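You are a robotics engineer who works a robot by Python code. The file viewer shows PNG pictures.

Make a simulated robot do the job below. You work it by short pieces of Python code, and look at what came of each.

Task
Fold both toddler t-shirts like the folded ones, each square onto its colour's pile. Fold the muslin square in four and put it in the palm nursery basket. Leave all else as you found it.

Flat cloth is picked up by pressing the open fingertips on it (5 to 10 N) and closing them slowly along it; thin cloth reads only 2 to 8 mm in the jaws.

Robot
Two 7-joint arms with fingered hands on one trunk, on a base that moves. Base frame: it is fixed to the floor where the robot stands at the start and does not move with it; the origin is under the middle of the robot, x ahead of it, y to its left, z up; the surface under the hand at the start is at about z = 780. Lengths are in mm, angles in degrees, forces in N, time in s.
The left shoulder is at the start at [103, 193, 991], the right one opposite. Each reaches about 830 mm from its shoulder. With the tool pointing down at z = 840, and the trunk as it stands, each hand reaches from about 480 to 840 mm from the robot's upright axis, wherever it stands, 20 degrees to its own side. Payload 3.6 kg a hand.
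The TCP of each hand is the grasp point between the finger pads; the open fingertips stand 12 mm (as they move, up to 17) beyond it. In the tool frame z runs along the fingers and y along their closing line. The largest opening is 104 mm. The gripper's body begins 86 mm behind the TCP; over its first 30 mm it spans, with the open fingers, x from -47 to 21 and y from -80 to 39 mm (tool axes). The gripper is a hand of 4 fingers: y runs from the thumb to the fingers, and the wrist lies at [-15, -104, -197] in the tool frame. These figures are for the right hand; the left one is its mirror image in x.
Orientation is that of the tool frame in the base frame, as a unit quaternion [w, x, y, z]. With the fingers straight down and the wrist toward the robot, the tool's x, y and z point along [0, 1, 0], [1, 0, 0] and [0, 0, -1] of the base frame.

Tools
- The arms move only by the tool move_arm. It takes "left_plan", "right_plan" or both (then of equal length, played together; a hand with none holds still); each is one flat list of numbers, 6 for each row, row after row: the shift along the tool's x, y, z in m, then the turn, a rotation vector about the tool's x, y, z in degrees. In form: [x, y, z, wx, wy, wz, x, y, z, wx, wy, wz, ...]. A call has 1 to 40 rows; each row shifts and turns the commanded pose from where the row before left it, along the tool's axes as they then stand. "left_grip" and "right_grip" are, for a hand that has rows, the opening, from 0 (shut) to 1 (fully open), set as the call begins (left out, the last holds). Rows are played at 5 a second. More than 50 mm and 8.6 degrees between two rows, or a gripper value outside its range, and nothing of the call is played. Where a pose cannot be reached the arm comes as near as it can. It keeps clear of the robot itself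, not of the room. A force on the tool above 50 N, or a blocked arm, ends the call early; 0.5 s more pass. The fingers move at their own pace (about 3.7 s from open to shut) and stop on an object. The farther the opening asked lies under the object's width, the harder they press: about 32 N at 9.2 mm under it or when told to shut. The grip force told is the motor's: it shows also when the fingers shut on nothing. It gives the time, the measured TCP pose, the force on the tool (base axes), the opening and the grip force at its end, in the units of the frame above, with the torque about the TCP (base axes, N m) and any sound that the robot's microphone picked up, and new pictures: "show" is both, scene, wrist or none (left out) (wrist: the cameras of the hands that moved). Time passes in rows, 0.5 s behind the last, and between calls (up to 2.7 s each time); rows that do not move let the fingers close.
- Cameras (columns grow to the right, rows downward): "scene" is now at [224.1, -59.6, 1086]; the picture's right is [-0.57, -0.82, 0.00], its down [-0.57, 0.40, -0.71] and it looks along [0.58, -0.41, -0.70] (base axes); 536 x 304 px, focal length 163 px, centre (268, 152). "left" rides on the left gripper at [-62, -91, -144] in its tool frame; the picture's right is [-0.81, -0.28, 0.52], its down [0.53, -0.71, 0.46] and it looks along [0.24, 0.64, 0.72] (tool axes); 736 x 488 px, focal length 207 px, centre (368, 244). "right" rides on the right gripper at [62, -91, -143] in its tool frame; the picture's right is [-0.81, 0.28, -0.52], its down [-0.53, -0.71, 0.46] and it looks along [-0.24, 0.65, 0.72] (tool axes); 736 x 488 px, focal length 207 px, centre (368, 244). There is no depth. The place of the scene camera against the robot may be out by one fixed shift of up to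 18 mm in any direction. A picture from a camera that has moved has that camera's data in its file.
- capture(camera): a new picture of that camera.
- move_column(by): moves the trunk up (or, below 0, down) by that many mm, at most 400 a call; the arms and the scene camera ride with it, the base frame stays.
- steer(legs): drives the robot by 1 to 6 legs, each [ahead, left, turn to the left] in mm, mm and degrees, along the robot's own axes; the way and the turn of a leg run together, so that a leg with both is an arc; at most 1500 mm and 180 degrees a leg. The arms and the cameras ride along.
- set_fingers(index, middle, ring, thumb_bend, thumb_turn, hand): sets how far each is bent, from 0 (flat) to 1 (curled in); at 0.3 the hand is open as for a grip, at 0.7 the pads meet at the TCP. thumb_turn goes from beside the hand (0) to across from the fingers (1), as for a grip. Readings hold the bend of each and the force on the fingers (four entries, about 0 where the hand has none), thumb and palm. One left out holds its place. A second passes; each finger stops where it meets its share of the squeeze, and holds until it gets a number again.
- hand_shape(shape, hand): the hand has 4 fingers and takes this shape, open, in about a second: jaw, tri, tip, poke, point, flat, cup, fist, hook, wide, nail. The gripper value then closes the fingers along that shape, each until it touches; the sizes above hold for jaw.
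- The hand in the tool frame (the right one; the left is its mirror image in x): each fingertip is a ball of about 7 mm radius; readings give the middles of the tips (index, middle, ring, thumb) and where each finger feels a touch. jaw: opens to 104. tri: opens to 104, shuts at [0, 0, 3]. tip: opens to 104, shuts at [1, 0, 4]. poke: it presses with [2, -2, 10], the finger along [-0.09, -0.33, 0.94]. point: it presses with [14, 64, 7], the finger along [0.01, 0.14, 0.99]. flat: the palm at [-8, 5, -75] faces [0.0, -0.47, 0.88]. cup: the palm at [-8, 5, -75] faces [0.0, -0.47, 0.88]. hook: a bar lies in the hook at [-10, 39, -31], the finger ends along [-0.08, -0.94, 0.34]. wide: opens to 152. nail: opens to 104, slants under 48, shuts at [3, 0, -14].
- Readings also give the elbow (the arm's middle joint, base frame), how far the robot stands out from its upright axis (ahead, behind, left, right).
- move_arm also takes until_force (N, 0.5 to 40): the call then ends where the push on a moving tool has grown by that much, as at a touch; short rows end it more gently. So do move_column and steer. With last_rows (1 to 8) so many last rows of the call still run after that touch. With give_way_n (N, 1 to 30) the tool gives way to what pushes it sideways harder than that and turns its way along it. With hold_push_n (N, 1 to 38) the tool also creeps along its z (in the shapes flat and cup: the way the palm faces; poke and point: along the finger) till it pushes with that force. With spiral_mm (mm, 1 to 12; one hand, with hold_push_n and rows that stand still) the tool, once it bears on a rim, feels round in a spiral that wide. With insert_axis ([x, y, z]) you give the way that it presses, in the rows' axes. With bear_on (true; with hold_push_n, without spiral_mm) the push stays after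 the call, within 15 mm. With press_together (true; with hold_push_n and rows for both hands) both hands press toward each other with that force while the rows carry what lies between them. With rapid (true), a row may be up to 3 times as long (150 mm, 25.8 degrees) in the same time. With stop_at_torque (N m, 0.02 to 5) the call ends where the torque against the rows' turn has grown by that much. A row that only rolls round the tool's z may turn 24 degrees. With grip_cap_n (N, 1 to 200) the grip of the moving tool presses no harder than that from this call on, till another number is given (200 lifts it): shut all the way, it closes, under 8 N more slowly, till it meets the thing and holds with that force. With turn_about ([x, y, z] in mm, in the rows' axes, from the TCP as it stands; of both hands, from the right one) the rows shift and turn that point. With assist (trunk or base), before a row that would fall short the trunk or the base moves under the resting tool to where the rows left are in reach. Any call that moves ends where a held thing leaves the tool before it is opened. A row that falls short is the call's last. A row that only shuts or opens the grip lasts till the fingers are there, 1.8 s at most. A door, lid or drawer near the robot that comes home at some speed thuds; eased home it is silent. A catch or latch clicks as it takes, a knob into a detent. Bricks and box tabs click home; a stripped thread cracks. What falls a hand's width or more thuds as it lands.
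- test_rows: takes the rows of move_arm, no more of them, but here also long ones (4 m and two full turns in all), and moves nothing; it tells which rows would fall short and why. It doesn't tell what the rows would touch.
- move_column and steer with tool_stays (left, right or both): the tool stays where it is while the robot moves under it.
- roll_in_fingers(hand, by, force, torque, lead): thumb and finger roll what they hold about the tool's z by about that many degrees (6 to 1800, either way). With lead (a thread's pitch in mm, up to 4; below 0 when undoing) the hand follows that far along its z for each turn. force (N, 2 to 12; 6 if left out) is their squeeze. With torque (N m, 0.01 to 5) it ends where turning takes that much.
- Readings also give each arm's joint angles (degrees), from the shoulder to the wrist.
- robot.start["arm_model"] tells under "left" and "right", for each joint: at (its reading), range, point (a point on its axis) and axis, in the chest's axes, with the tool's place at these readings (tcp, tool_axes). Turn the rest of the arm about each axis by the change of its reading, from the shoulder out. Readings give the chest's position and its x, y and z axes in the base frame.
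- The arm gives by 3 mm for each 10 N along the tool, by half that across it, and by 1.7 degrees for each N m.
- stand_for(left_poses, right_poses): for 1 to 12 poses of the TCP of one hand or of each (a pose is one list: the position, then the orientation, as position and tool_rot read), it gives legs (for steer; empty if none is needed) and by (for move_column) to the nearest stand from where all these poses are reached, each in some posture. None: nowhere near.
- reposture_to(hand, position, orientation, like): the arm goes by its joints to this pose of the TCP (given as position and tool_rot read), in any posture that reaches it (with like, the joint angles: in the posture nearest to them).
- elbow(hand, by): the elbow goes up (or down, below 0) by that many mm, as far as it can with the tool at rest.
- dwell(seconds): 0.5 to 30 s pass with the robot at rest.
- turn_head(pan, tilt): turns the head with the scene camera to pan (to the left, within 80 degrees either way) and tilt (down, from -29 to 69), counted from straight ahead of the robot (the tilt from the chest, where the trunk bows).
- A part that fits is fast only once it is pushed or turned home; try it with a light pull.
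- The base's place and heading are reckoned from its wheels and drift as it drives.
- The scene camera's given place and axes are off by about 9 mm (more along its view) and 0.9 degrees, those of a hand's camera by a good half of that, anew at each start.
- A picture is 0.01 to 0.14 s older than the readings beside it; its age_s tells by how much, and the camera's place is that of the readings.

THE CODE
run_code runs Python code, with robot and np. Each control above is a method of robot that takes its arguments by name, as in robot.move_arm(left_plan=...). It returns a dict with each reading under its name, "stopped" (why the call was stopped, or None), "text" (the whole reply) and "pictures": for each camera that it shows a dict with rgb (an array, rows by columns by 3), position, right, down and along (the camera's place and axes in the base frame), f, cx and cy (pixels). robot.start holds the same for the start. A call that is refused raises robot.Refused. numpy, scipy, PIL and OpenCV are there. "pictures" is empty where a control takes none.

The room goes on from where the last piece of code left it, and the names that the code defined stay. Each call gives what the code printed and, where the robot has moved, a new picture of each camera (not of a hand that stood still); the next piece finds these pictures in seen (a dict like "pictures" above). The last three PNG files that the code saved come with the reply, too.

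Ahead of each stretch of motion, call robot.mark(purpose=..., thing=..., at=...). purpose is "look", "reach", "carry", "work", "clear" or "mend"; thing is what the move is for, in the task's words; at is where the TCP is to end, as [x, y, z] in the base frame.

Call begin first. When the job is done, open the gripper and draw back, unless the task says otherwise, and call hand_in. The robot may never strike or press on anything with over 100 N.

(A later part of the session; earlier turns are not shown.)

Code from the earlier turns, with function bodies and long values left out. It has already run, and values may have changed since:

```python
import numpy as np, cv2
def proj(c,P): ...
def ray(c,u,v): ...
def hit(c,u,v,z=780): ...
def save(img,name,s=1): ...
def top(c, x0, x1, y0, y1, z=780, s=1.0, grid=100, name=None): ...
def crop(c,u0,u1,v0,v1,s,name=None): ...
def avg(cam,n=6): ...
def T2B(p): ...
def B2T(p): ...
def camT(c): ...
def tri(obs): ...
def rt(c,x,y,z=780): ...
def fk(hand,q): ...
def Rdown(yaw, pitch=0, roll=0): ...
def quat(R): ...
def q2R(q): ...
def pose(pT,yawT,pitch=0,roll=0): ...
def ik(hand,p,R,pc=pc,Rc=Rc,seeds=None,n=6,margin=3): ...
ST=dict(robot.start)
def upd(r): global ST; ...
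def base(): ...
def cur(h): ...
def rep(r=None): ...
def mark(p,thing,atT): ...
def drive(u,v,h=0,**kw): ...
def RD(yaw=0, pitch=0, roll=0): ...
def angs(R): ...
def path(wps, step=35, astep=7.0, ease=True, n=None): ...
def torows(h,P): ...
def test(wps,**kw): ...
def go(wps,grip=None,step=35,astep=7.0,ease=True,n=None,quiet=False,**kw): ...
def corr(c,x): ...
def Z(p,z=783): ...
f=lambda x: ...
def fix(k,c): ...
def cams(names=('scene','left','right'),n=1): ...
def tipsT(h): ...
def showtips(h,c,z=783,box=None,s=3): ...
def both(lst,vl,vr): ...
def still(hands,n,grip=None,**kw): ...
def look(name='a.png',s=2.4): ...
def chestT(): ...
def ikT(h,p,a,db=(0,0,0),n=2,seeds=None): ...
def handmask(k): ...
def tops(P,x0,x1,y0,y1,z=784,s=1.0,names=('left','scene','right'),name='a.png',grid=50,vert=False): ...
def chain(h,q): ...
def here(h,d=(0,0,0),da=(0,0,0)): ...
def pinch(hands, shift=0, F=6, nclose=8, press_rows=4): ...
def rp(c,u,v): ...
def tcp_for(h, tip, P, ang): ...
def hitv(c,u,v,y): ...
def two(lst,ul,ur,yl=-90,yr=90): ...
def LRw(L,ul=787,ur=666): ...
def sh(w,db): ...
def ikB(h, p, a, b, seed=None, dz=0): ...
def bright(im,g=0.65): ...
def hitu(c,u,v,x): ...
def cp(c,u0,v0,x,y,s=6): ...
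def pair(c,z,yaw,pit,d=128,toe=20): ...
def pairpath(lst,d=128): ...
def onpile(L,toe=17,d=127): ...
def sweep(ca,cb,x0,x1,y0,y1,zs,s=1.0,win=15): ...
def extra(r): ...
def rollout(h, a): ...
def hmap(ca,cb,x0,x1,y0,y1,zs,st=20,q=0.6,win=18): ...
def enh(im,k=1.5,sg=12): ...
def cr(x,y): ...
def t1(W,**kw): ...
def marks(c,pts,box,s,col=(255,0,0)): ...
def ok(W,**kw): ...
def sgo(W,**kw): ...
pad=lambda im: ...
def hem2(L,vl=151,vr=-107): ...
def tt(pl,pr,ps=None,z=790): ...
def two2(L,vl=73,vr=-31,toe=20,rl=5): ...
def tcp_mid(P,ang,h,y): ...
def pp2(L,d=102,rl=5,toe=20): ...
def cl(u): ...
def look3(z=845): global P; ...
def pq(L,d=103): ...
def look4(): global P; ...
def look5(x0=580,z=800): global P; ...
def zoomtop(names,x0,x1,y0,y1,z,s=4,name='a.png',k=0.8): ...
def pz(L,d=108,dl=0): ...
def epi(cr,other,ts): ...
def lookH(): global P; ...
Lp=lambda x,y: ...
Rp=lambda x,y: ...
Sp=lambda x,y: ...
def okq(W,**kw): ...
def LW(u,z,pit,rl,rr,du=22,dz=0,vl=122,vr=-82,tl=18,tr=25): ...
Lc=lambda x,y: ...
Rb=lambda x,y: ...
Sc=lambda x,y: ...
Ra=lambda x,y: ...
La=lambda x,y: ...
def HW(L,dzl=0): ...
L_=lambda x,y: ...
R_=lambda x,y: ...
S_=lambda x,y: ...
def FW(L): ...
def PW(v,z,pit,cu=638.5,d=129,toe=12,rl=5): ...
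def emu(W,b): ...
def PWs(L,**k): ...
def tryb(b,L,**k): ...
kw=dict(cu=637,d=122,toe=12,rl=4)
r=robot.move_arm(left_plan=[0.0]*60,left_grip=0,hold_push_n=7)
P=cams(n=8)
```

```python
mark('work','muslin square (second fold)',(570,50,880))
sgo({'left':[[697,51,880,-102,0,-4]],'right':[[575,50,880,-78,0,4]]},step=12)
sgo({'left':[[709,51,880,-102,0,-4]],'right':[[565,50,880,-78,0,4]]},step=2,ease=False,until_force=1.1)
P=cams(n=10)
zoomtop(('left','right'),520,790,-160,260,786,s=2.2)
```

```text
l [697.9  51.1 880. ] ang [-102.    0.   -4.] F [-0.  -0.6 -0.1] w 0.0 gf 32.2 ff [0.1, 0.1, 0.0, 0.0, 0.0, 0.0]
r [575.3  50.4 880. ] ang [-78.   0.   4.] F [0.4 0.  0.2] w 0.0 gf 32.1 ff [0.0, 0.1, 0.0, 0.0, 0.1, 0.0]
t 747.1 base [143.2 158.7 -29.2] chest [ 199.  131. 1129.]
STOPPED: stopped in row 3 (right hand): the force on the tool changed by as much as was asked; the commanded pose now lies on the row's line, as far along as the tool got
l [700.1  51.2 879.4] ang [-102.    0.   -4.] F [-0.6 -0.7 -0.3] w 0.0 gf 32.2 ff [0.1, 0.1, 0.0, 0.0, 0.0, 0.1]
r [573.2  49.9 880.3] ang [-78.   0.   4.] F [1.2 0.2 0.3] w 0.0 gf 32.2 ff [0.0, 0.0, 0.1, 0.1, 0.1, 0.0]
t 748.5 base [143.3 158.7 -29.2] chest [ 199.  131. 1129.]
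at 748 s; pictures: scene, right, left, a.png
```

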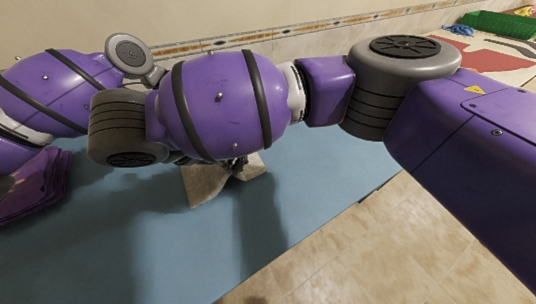

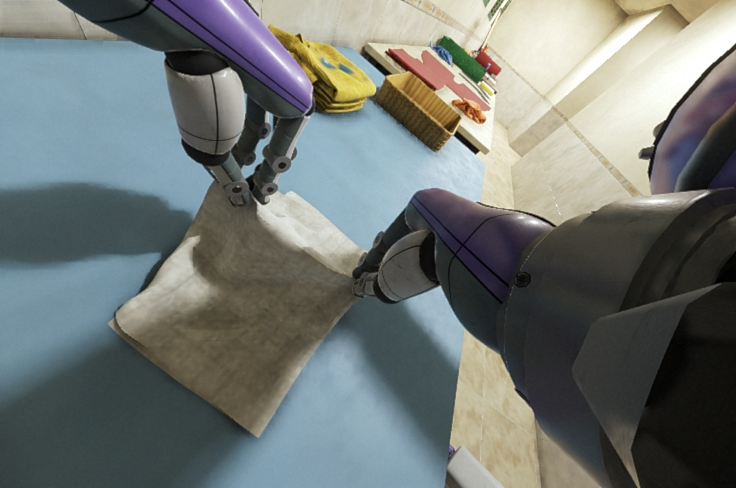

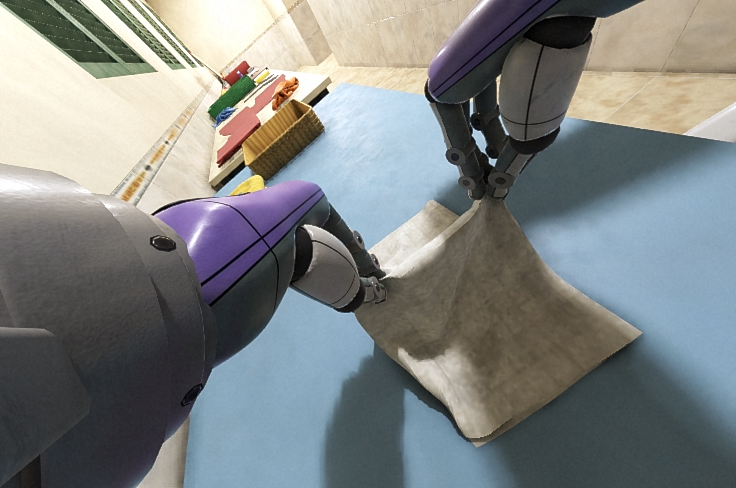

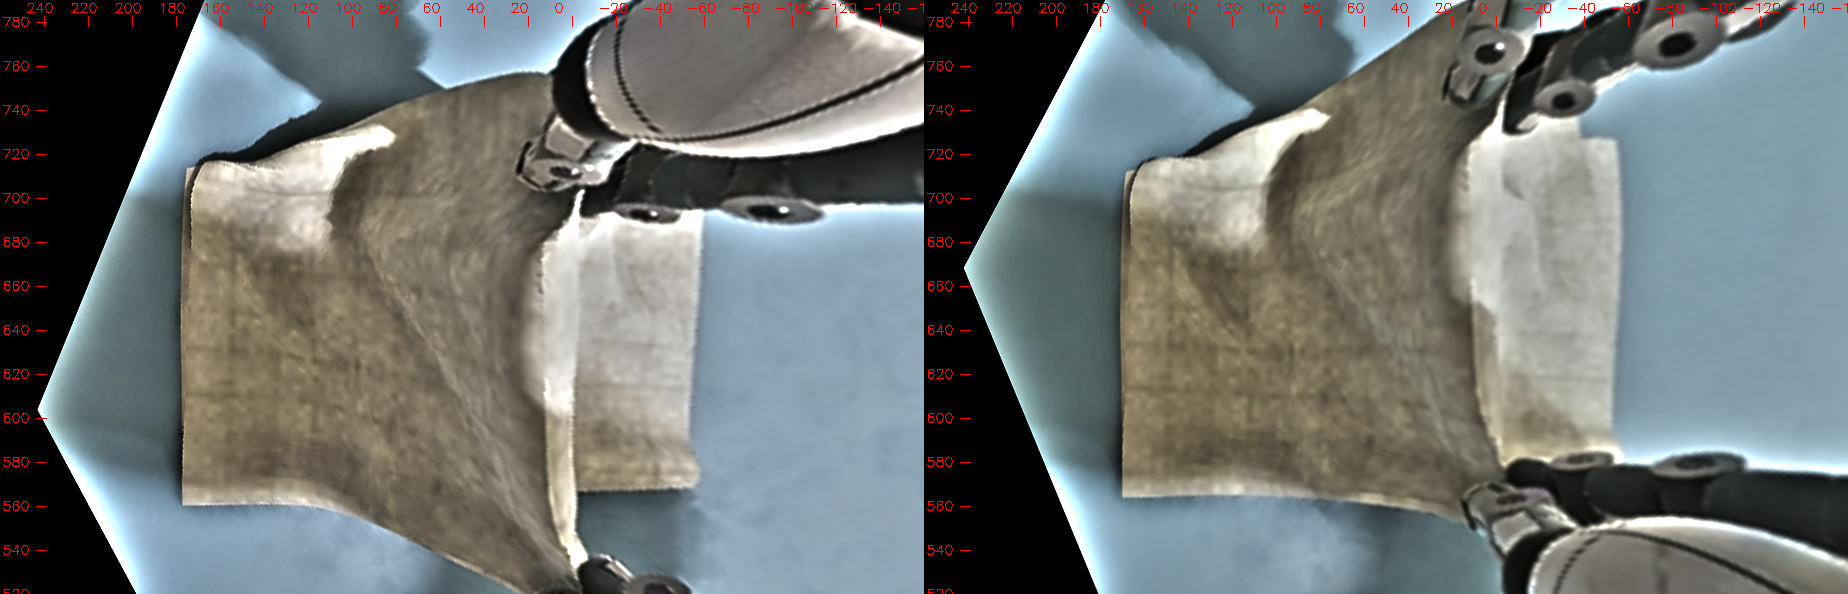

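```python
kw=dict(cu=636.5,d=125,toe=12,rl=4)
mark('work','muslin square (second fold)',(574,60,975))
sgo(PWs([(55,930,0),(62,978,0)],**kw),step=14)
P=cams(n=10)
save(np.hstack([enh(crop(P['left'],300,600,130,430,3),1.4,30),enh(crop(P['right'],130,430,130,430,3),1.4,30)]),'b.png')
save(enh(crop(P['scene'],150,330,100,240,7),0.9,25),'c.png')
```

```text
l [699.7  61.8 978.7] ang [-102.   -0.   -4.] F [-0.5 -0.6 -0.4] w 0.0 gf 31.6 ff [0.0, 0.0, 0.0, 0.0, 0.0, 0.0]
r [574.2  62.7 978. ] ang [-78.  -0.   4.] F [ 0.4 -0.1  0.2] w 0.0 gf 32.6 ff [0.0, 0.0, 0.0, 0.0, 0.1, 0.0]
t 750.9 base [143.3 158.7 -29.2] chest [ 198.  131. 1130.]
at 752 s; pictures: scene, right, left, b.png, c.png
```

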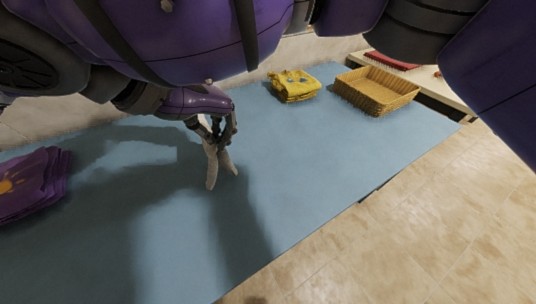

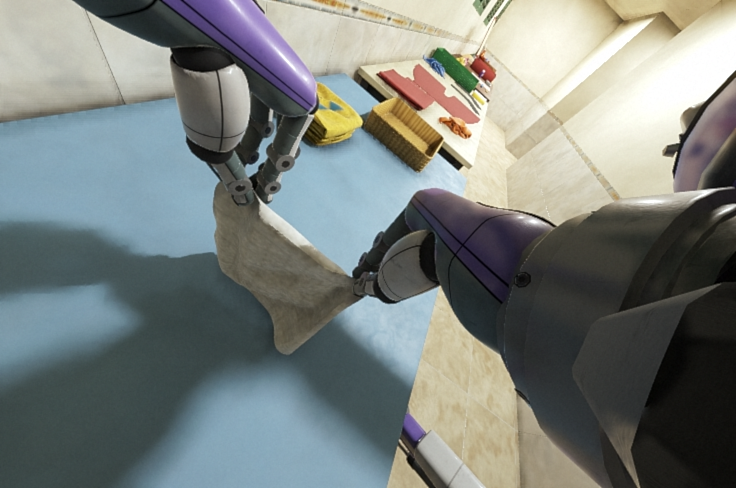

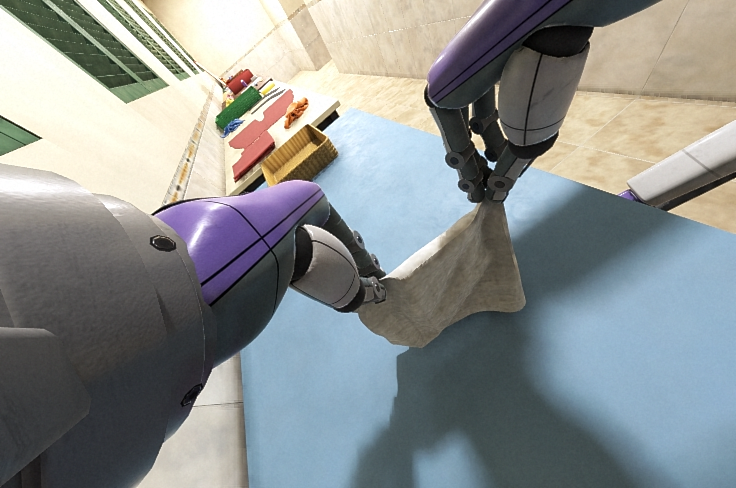

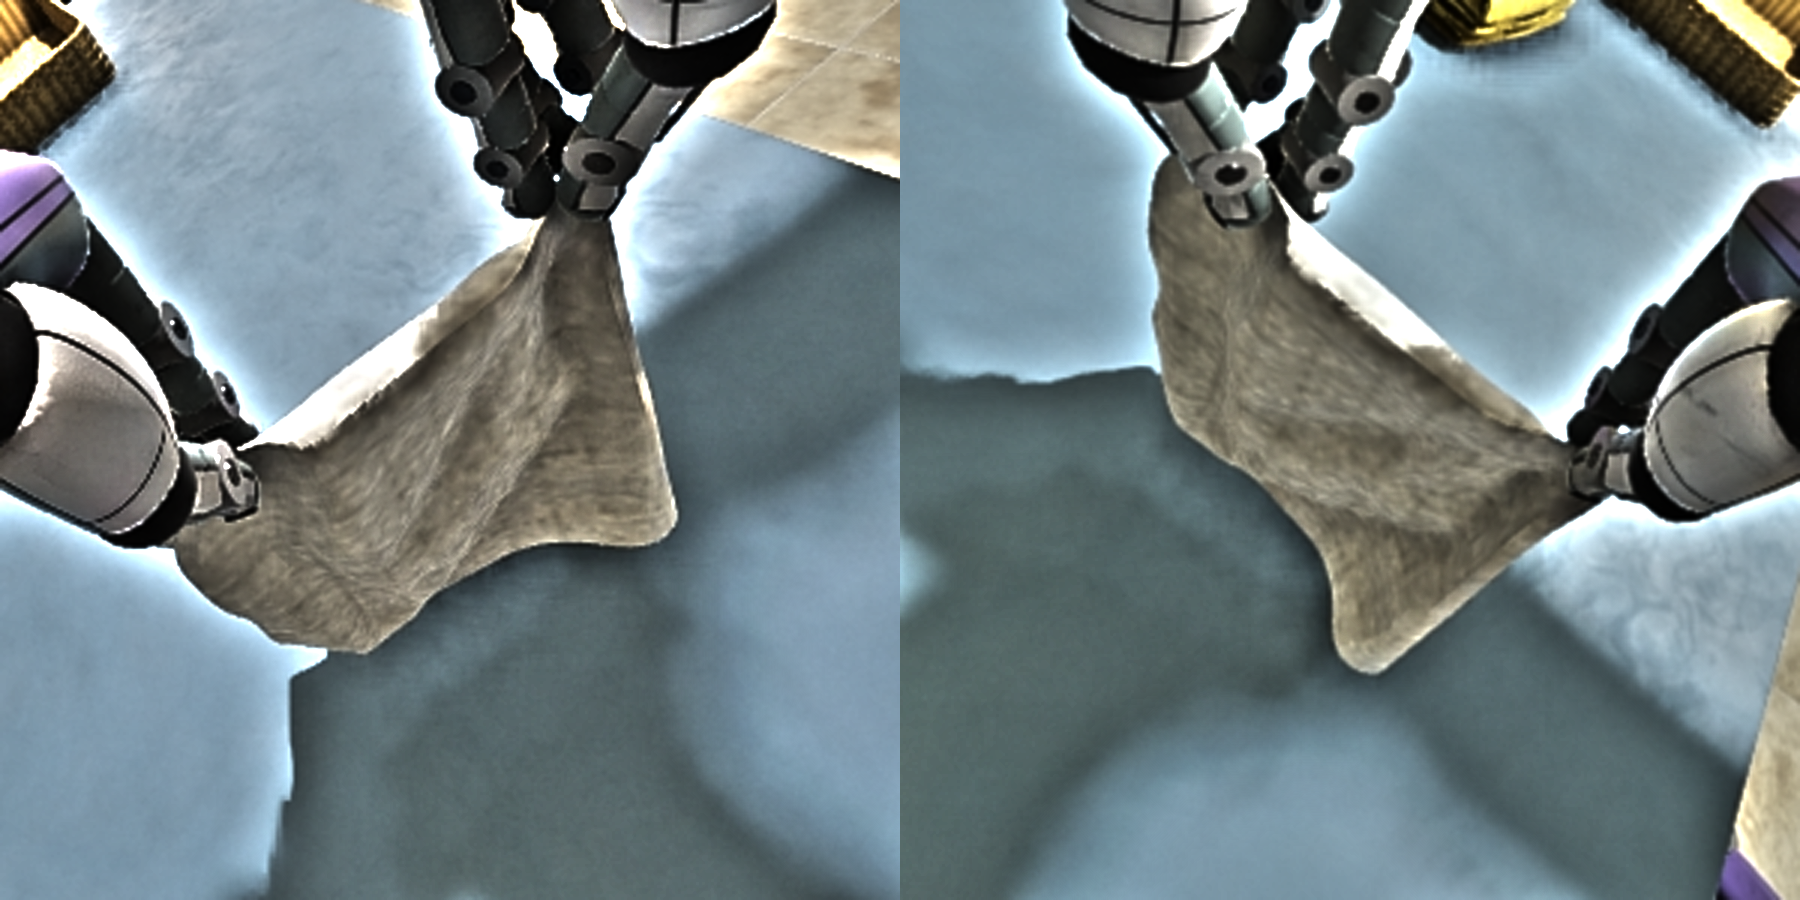

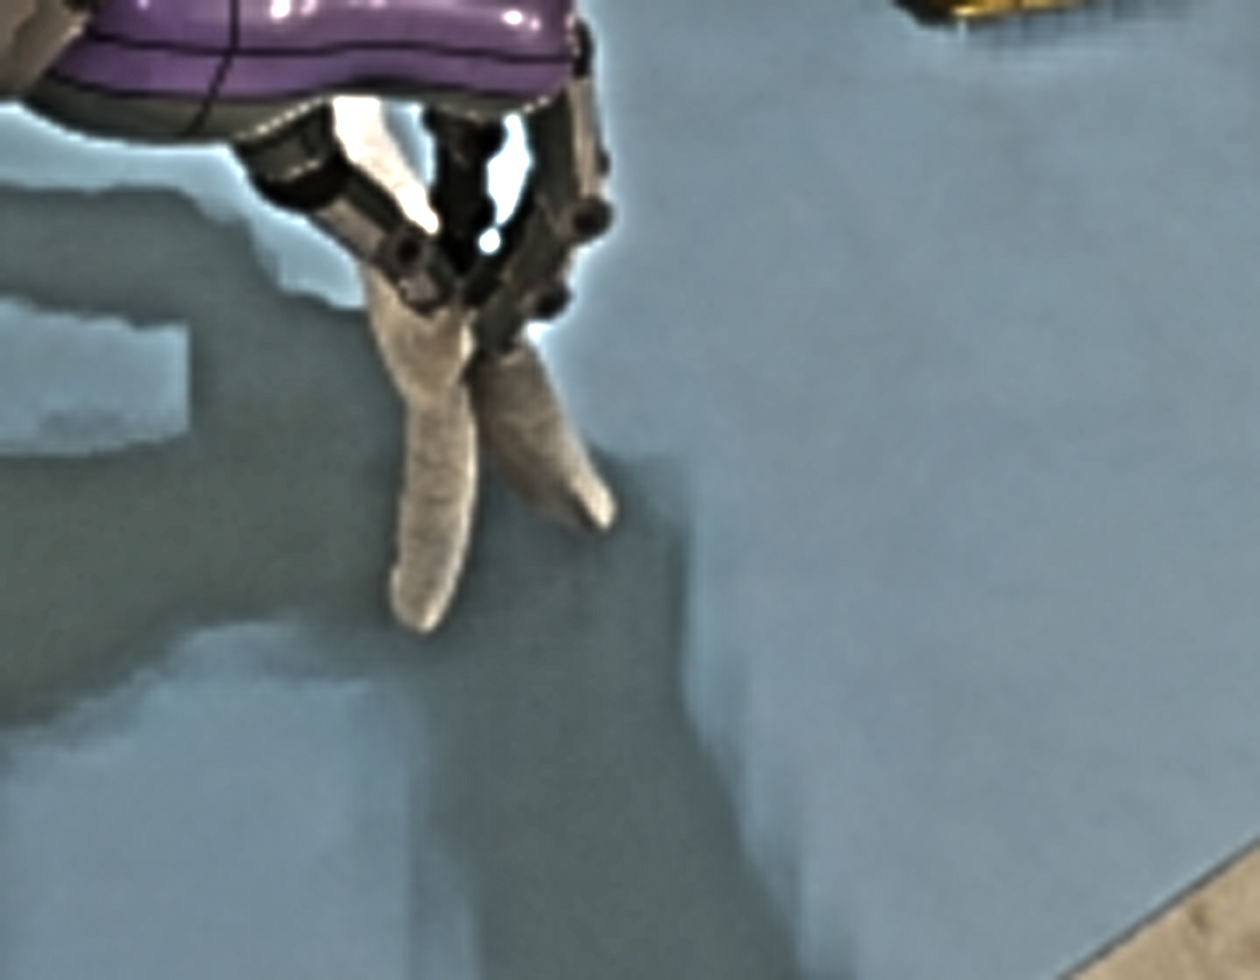

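```python
L_=lambda x,y:cp(P['left'],300,130,x,y,3)
R_=lambda x,y:cp(P['right'],130,130,x-900,y,3)
S_=lambda x,y:cp(P['scene'],150,100,x,y,7)
print('left half near',tri([L_(668,538),R_(1370,672),S_(420,630)]))
print('left half far',tri([L_(275,640),R_(1155,315)]),tri([L_(365,653),R_(1178,425)]))
c,r=S_(600,527)
for u in (550,565,580): print((np.array(c['position'])+r*(u-c['position'][0])/r[0]).round())
Lp_=[(25,962,-2),(-25,925,-6),(-75,875,-12),(-115,832,-18),(-150,806,-22)]
print(ok(PWs(Lp_,**kw),step=16))
Lp2=[(25,962,0),(-25,925,-3),(-75,875,-6),(-115,832,-10),(-150,806,-12)]
print(ok(PWs(Lp2,**kw),step=16))
```

```text
left half near (array([581.8, 115.6, 799.2]), array([6.7, 3.1, 4.4]))
left half far (array([735.4,  75.8, 869.4]), array([1.9, 1.9])) (array([717.3,  85.7, 807.7]), array([1.5, 1.5]))
[550.  40. 867.]
[565.  38. 844.]
[580.  36. 821.]
20 rows: left hand would fall short: row 20 (row 20: the arm is stretched; short by 5.0 mm and 0.0 degrees; the last pose is in reach with the trunk moved by -300.0 mm; with assist the robot looks for a place from which the rows are in reach)
False
True
at 752 s; pictures: scene
```

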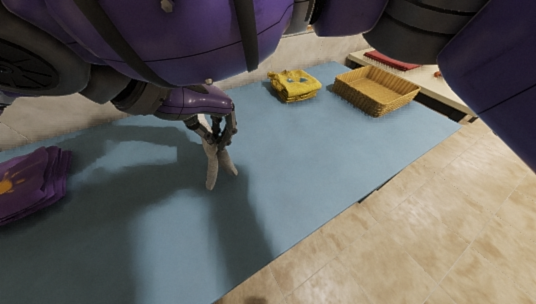

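```python
Lp2=[(92,975,0),(88,952,0),(38,934,-2),(-25,892,-5),(-90,842,-9),(-128,815,-11),(-150,808,-12)]
mark('work','muslin square (second fold)',(574,-150,808))
sgo(PWs(Lp2,**kw),step=14)
P=cams(n=10)
zoomtop(('left','scene','right'),520,790,-200,70,788,s=2.2)
```

```text
l [ 699.8 -150.1  808.2] ang [-102.  -12.   -4.] F [-0.9 -0.5 -0.2] w 0.0 gf 31.8 ff [0.0, 0.0, 0.0, 0.1, 0.0, 0.0]
r [ 573.8 -150.8  808.6] ang [-78. -12.   4.] F [1.1 0.3 0.5] w 0.0 gf 31.9 ff [0.0, 0.0, 0.0, 0.0, 0.0, 0.0]
t 757.6 base [143.2 158.8 -29.2] chest [ 198.  131. 1130.]
at 758 s; pictures: scene, right, left, a.png
```

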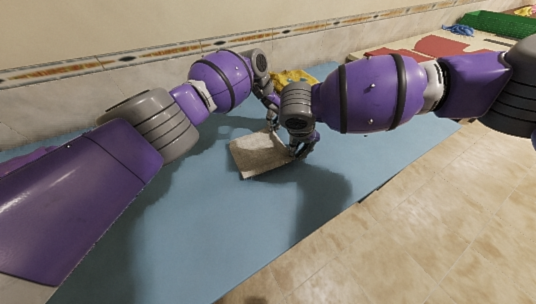

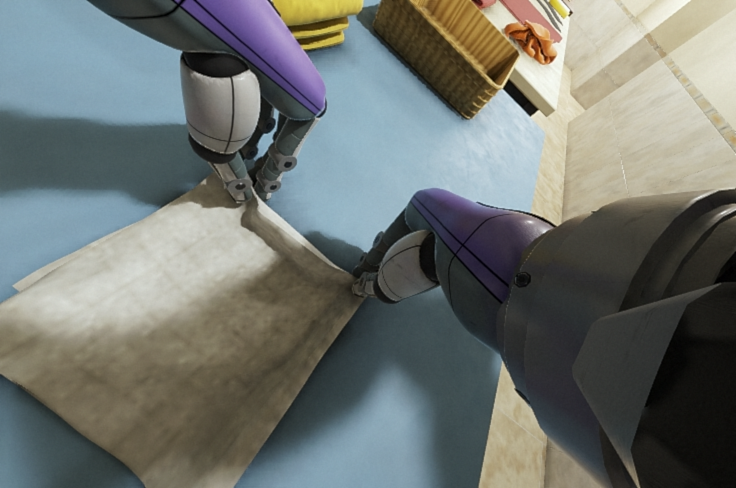

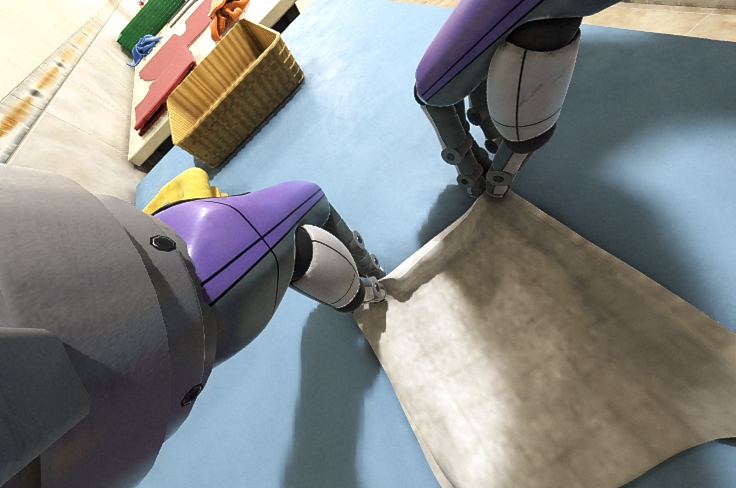

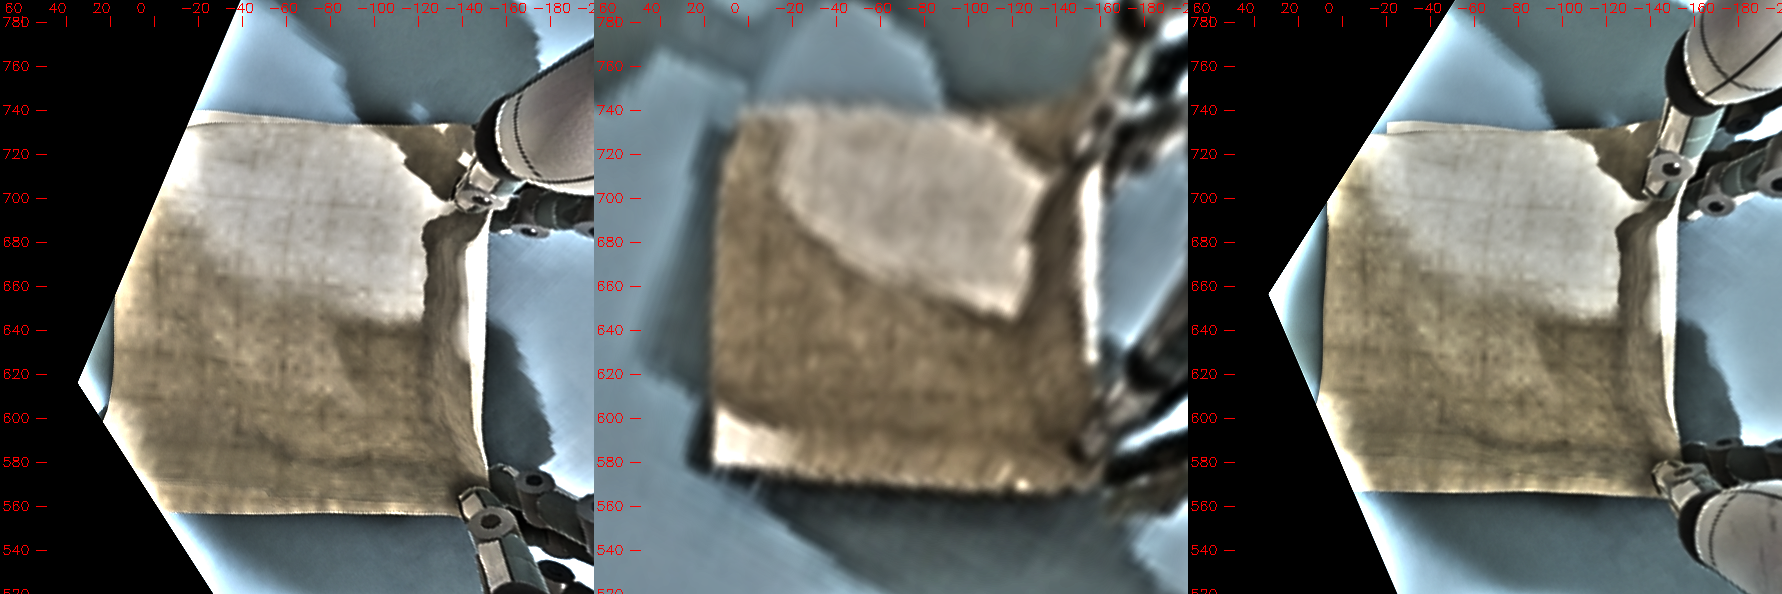

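```python
P=cams(n=20)
save(enh(crop(P['scene'],215,315,115,195,14),1.2,35),'c.png')
save(enh(crop(P['right'],0,280,150,488,4),1.4,30),'a.png')
save(enh(crop(P['left'],340,736,170,488,4),1.4,30),'b.png')
```

```text
at 758 s; pictures: c.png, a.png, b.png
```

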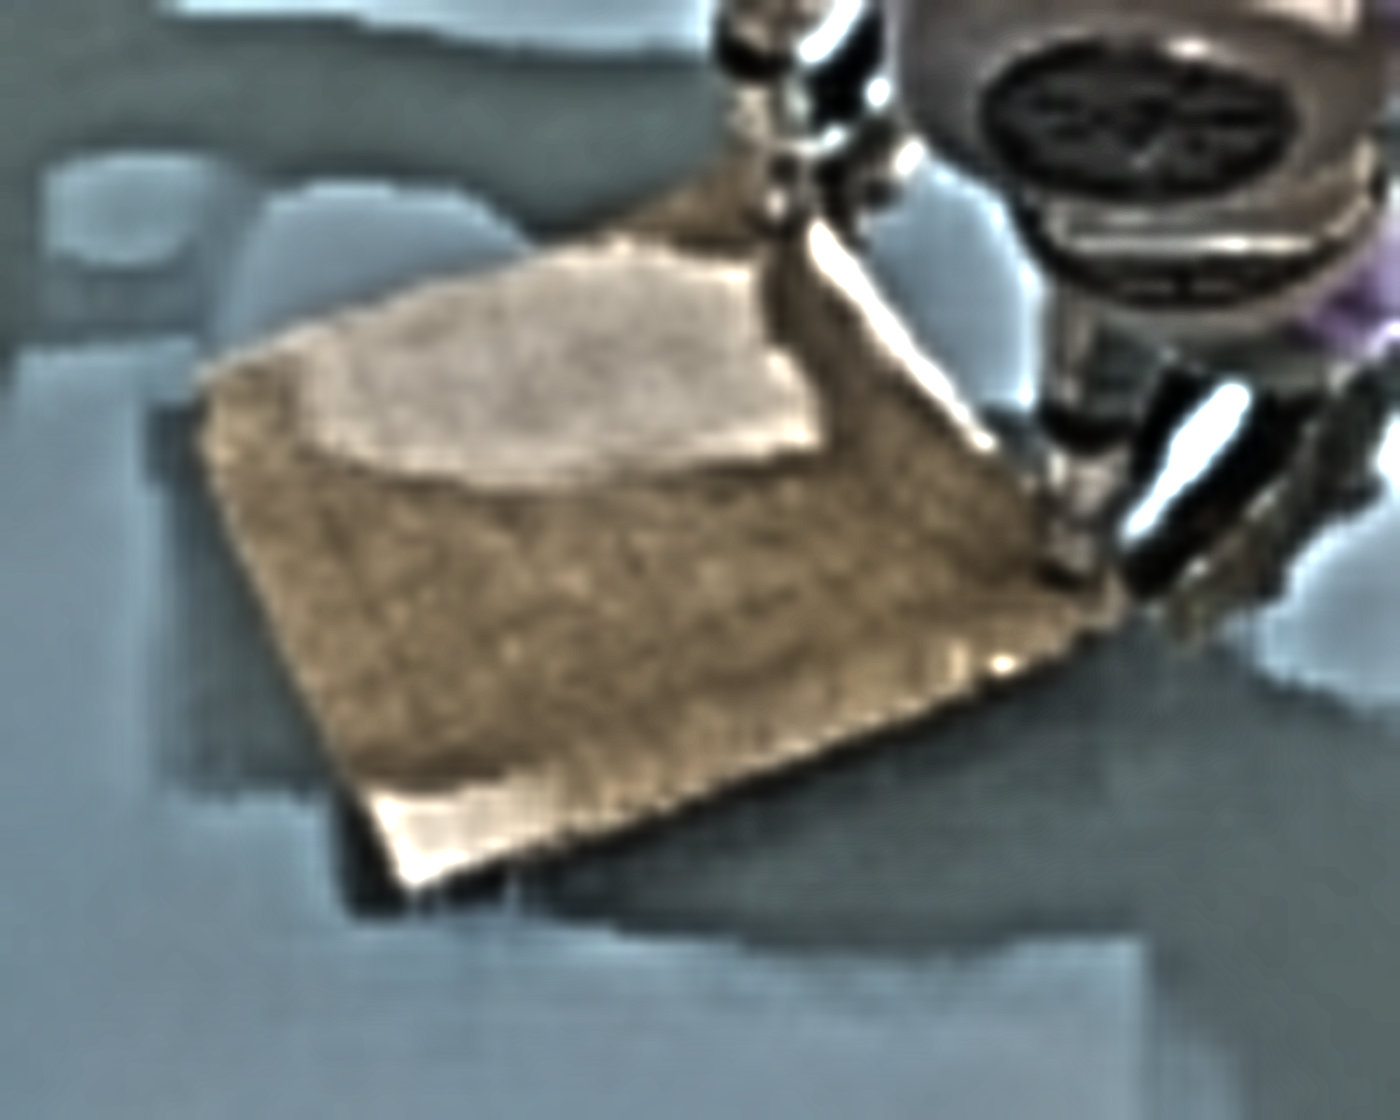

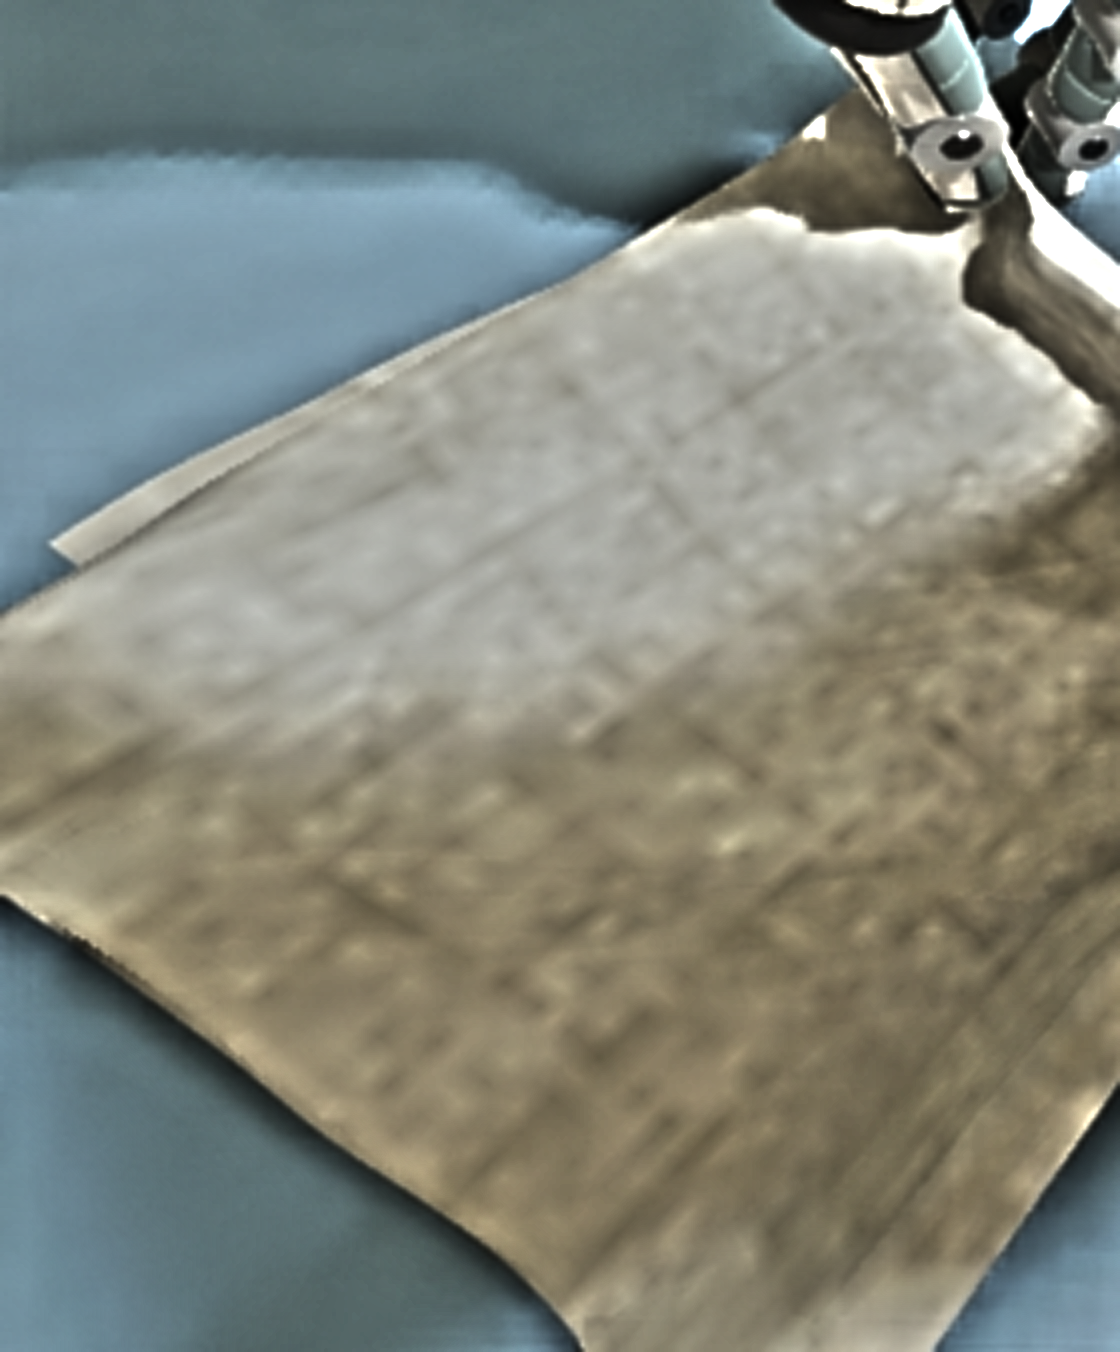

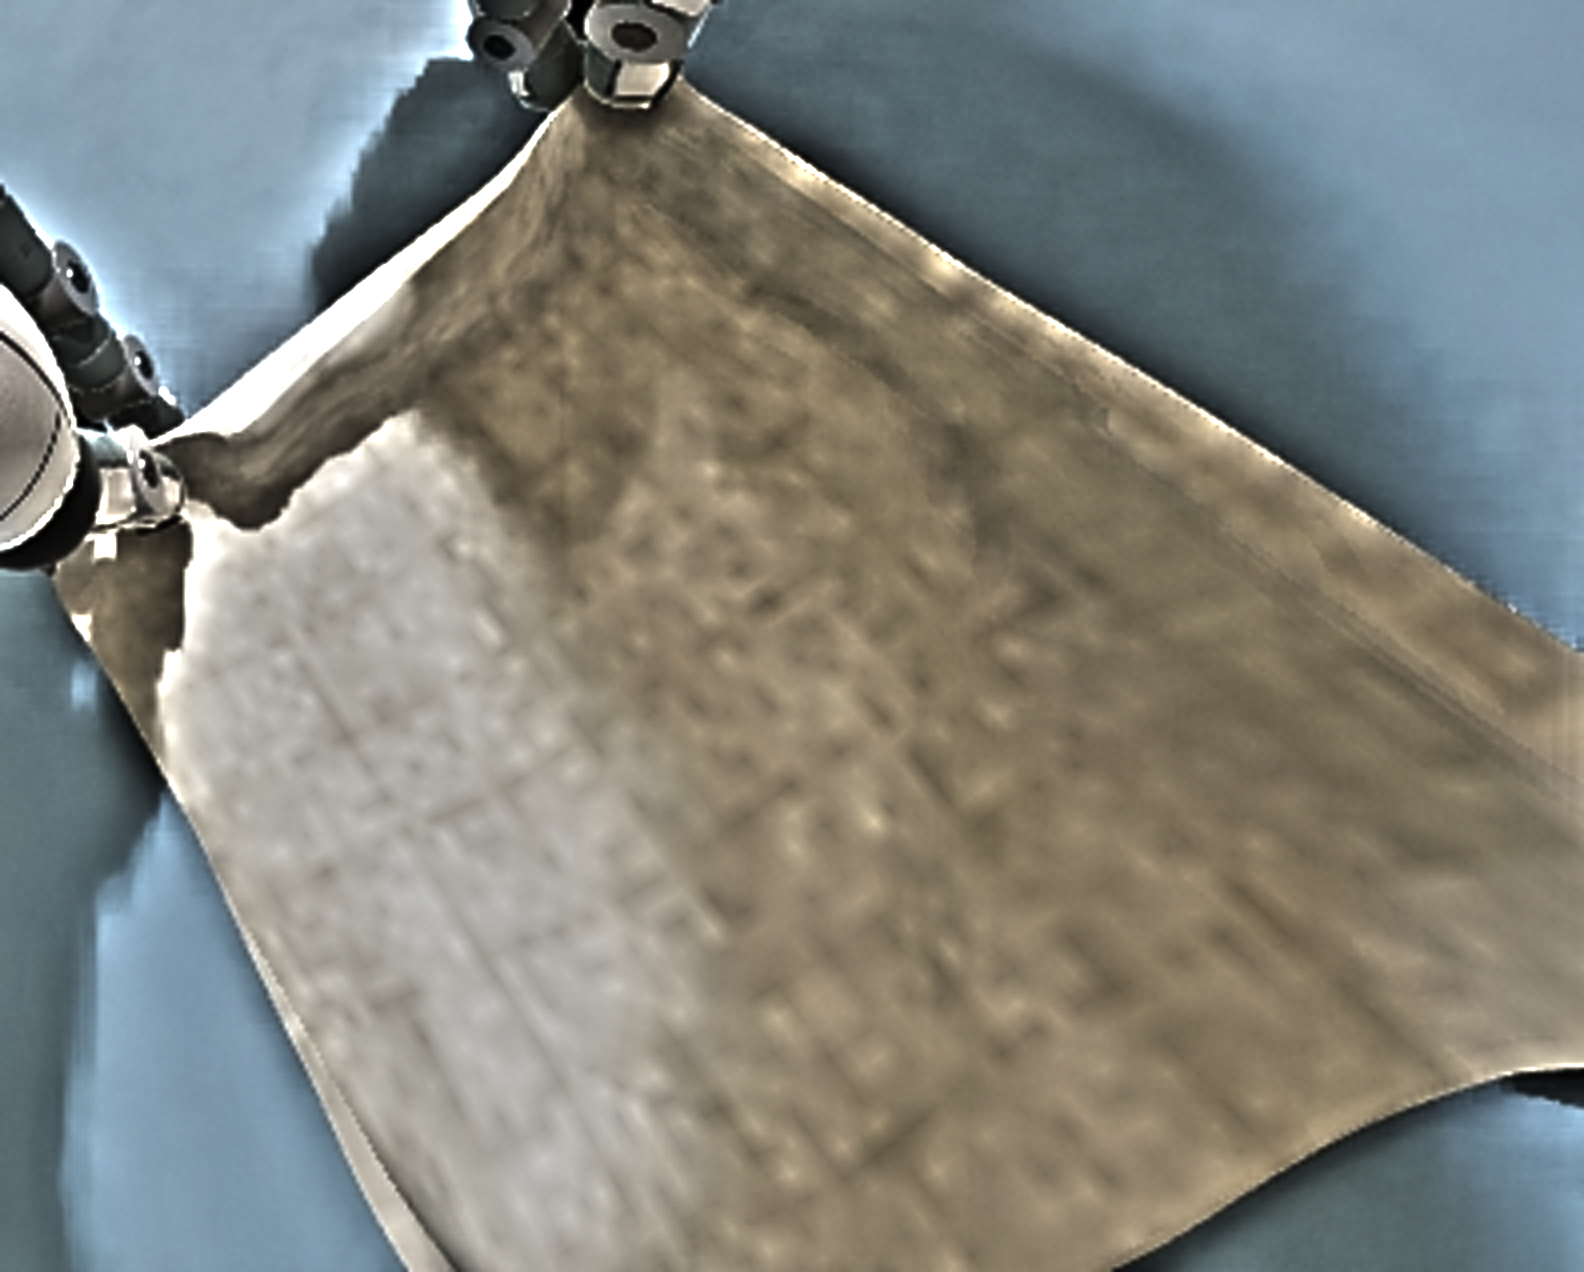

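```python
b0=base();hd=b0[2]
def rel(x,y): 
    a=np.radians(hd);return b0[0]+x*np.cos(a)-y*np.sin(a),b0[1]+x*np.sin(a)+y*np.cos(a)
cx,cy=rel(560,-20)
W=pp2([(636.5,-138,835,-90,-10),(636.5,-112,900,-90,-6),(634,-105,985,-80,-3),(630,-115,1040,-55,0),(cx,cy,1062,hd,0)],d=124,rl=4,toe=12)
print(cx,cy)
mark('carry','muslin square (to the palm nursery basket)',(683,-757,1062))
sgo(W,step=22,astep=6)
drive(115,-665,0)
P=cams(n=10)
save(enh(crop(P['scene'],150,400,30,220,6),0.8,25),'c.png')
```

```text
622.2306478604493 -131.88949948990555
l [ 653.5  -78.  1062.2] ang [-41.   0.  -4.] F [ 0.5 -0.6 -0.2] w 0.0 gf 31.9 ff [0.0, 0.0, 0.0, 0.0, 0.1, 0.0]
r [ 591.7 -186.6 1061.3] ang [-17.  -0.   4.] F [ 0.2 -0.2  0.1] w 0.0 gf 32.3 ff [0.1, 0.0, 0.1, 0.0, 0.0, 0.1]
t 762.2 base [143.2 158.8 -29.2] chest [ 199.  131. 1130.]
l [ 682.2 -601.  1062.3] ang [-13.  -0.  -4.] F [ 0.5 -0.6  0.1] w 0.0 gf 31.8 ff [0.0, 0.0, 0.1, 0.0, 0.0, 0.0]
r [ 679.9 -725.7 1061.2] ang [12. -0.  4.] F [ 0.6 -0.5  0. ] w 0.2 gf 2.5 ff [0.0, 0.0, 0.0, 0.0, 0.1, 0.0]
t 769.6 base [ 1.245e+02 -6.366e+02 -4.000e-01] chest [ 183. -636. 1130.]
at 772 s; pictures: scene, right, left, c.png
```

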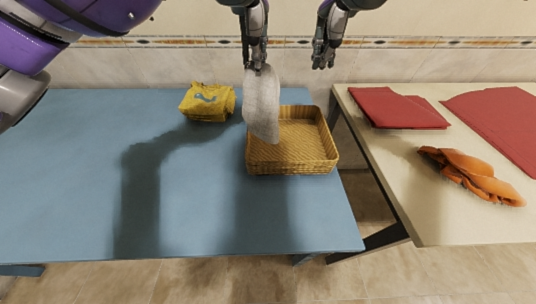

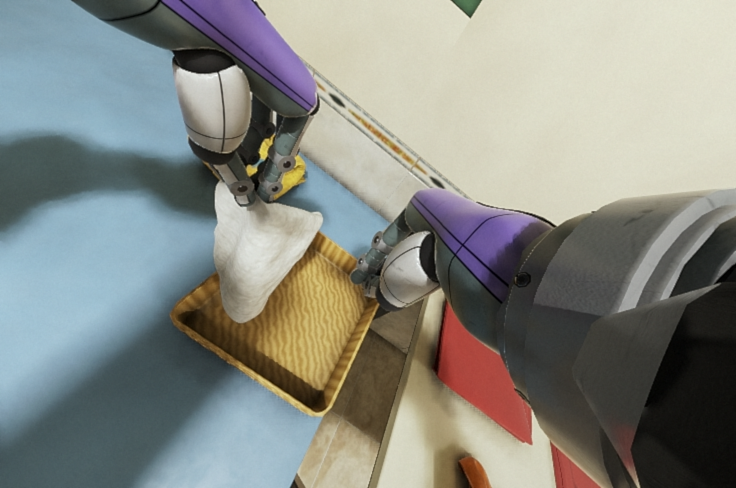

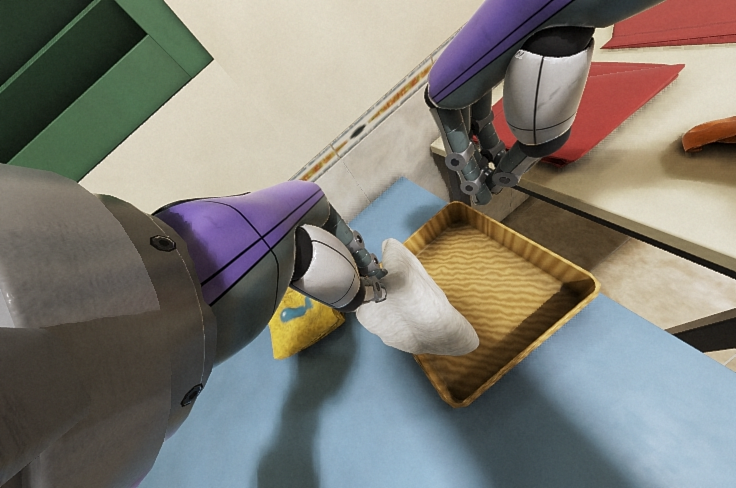

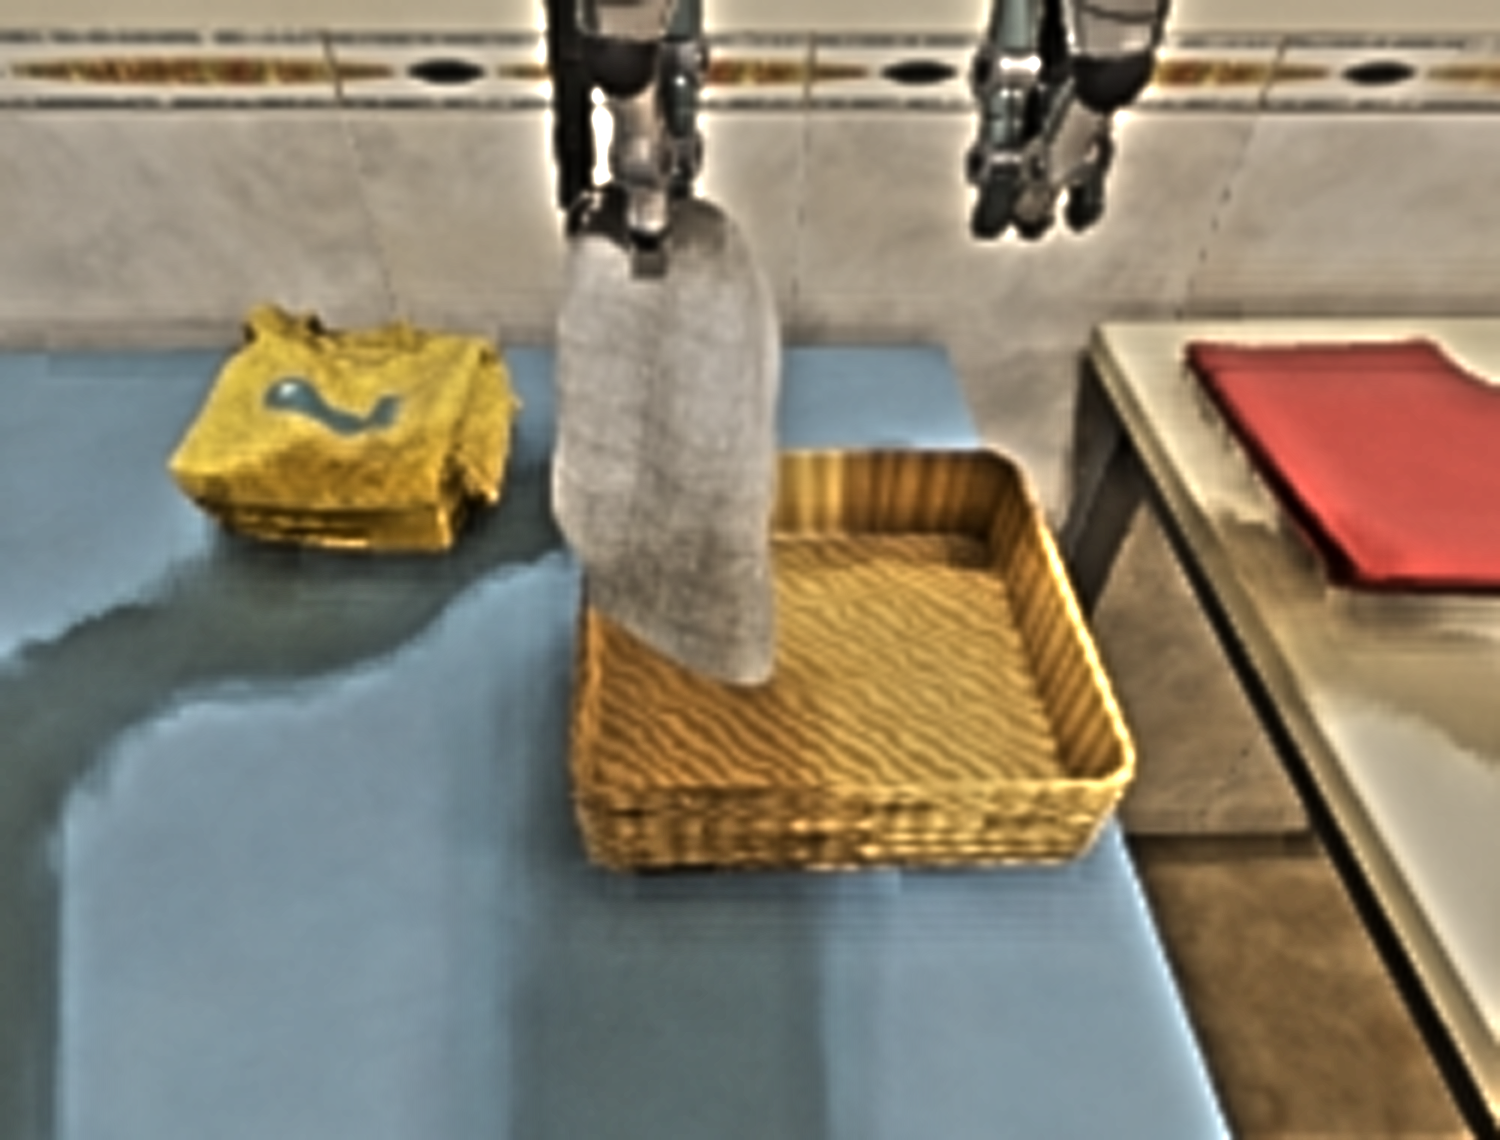

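```python
P=cams(n=16)
save(np.hstack([enh(crop(P['left'],340,500,220,370,6),1.6,30),enh(crop(P['right'],190,340,180,330,6),1.6,30)]),'a.png')
L_=lambda x,y:rp(P['left'],x,y)
R_=lambda x,y:rp(P['right'],x,y)
S_=lambda x,y:cp(P['scene'],150,30,x,y,6)
print('far tip',tri([L_(387,240),R_(322,214)]))
print('low tip',tri([L_(475,348),R_(240,321),S_(762,680)]))
print('left low',tri([L_(415,354),R_(216,265),S_(558,510)]))
print(ST['right_fingertips'],ST['left_fingertips'])
zoomtop(('left','scene','right'),520,860,-860,-520,855,s=1.7,name='b.png')
```

```text
far tip (array([ 746.7, -640. , 1012.6]), array([0.1, 0.1]))
low tip (array([ 622.8, -641.9,  885.3]), array([5.4, 3.3, 4.6]))
left low (array([ 644.6, -577.2,  952.7]), array([ 4.1, 12.4, 15.8]))
[[7.9, 1.3, 2.5], [-12.1, 7.3, 4.6], [-27.8, 2.7, 0.0], [-3.3, -0.4, -1.5]] [[-7.8, 3.8, 5.2], [9.2, 5.2, 3.7], [28.1, -0.3, 0.2], [-1.0, -8.9, 3.4]]
at 772 s; pictures: a.png, b.png
```

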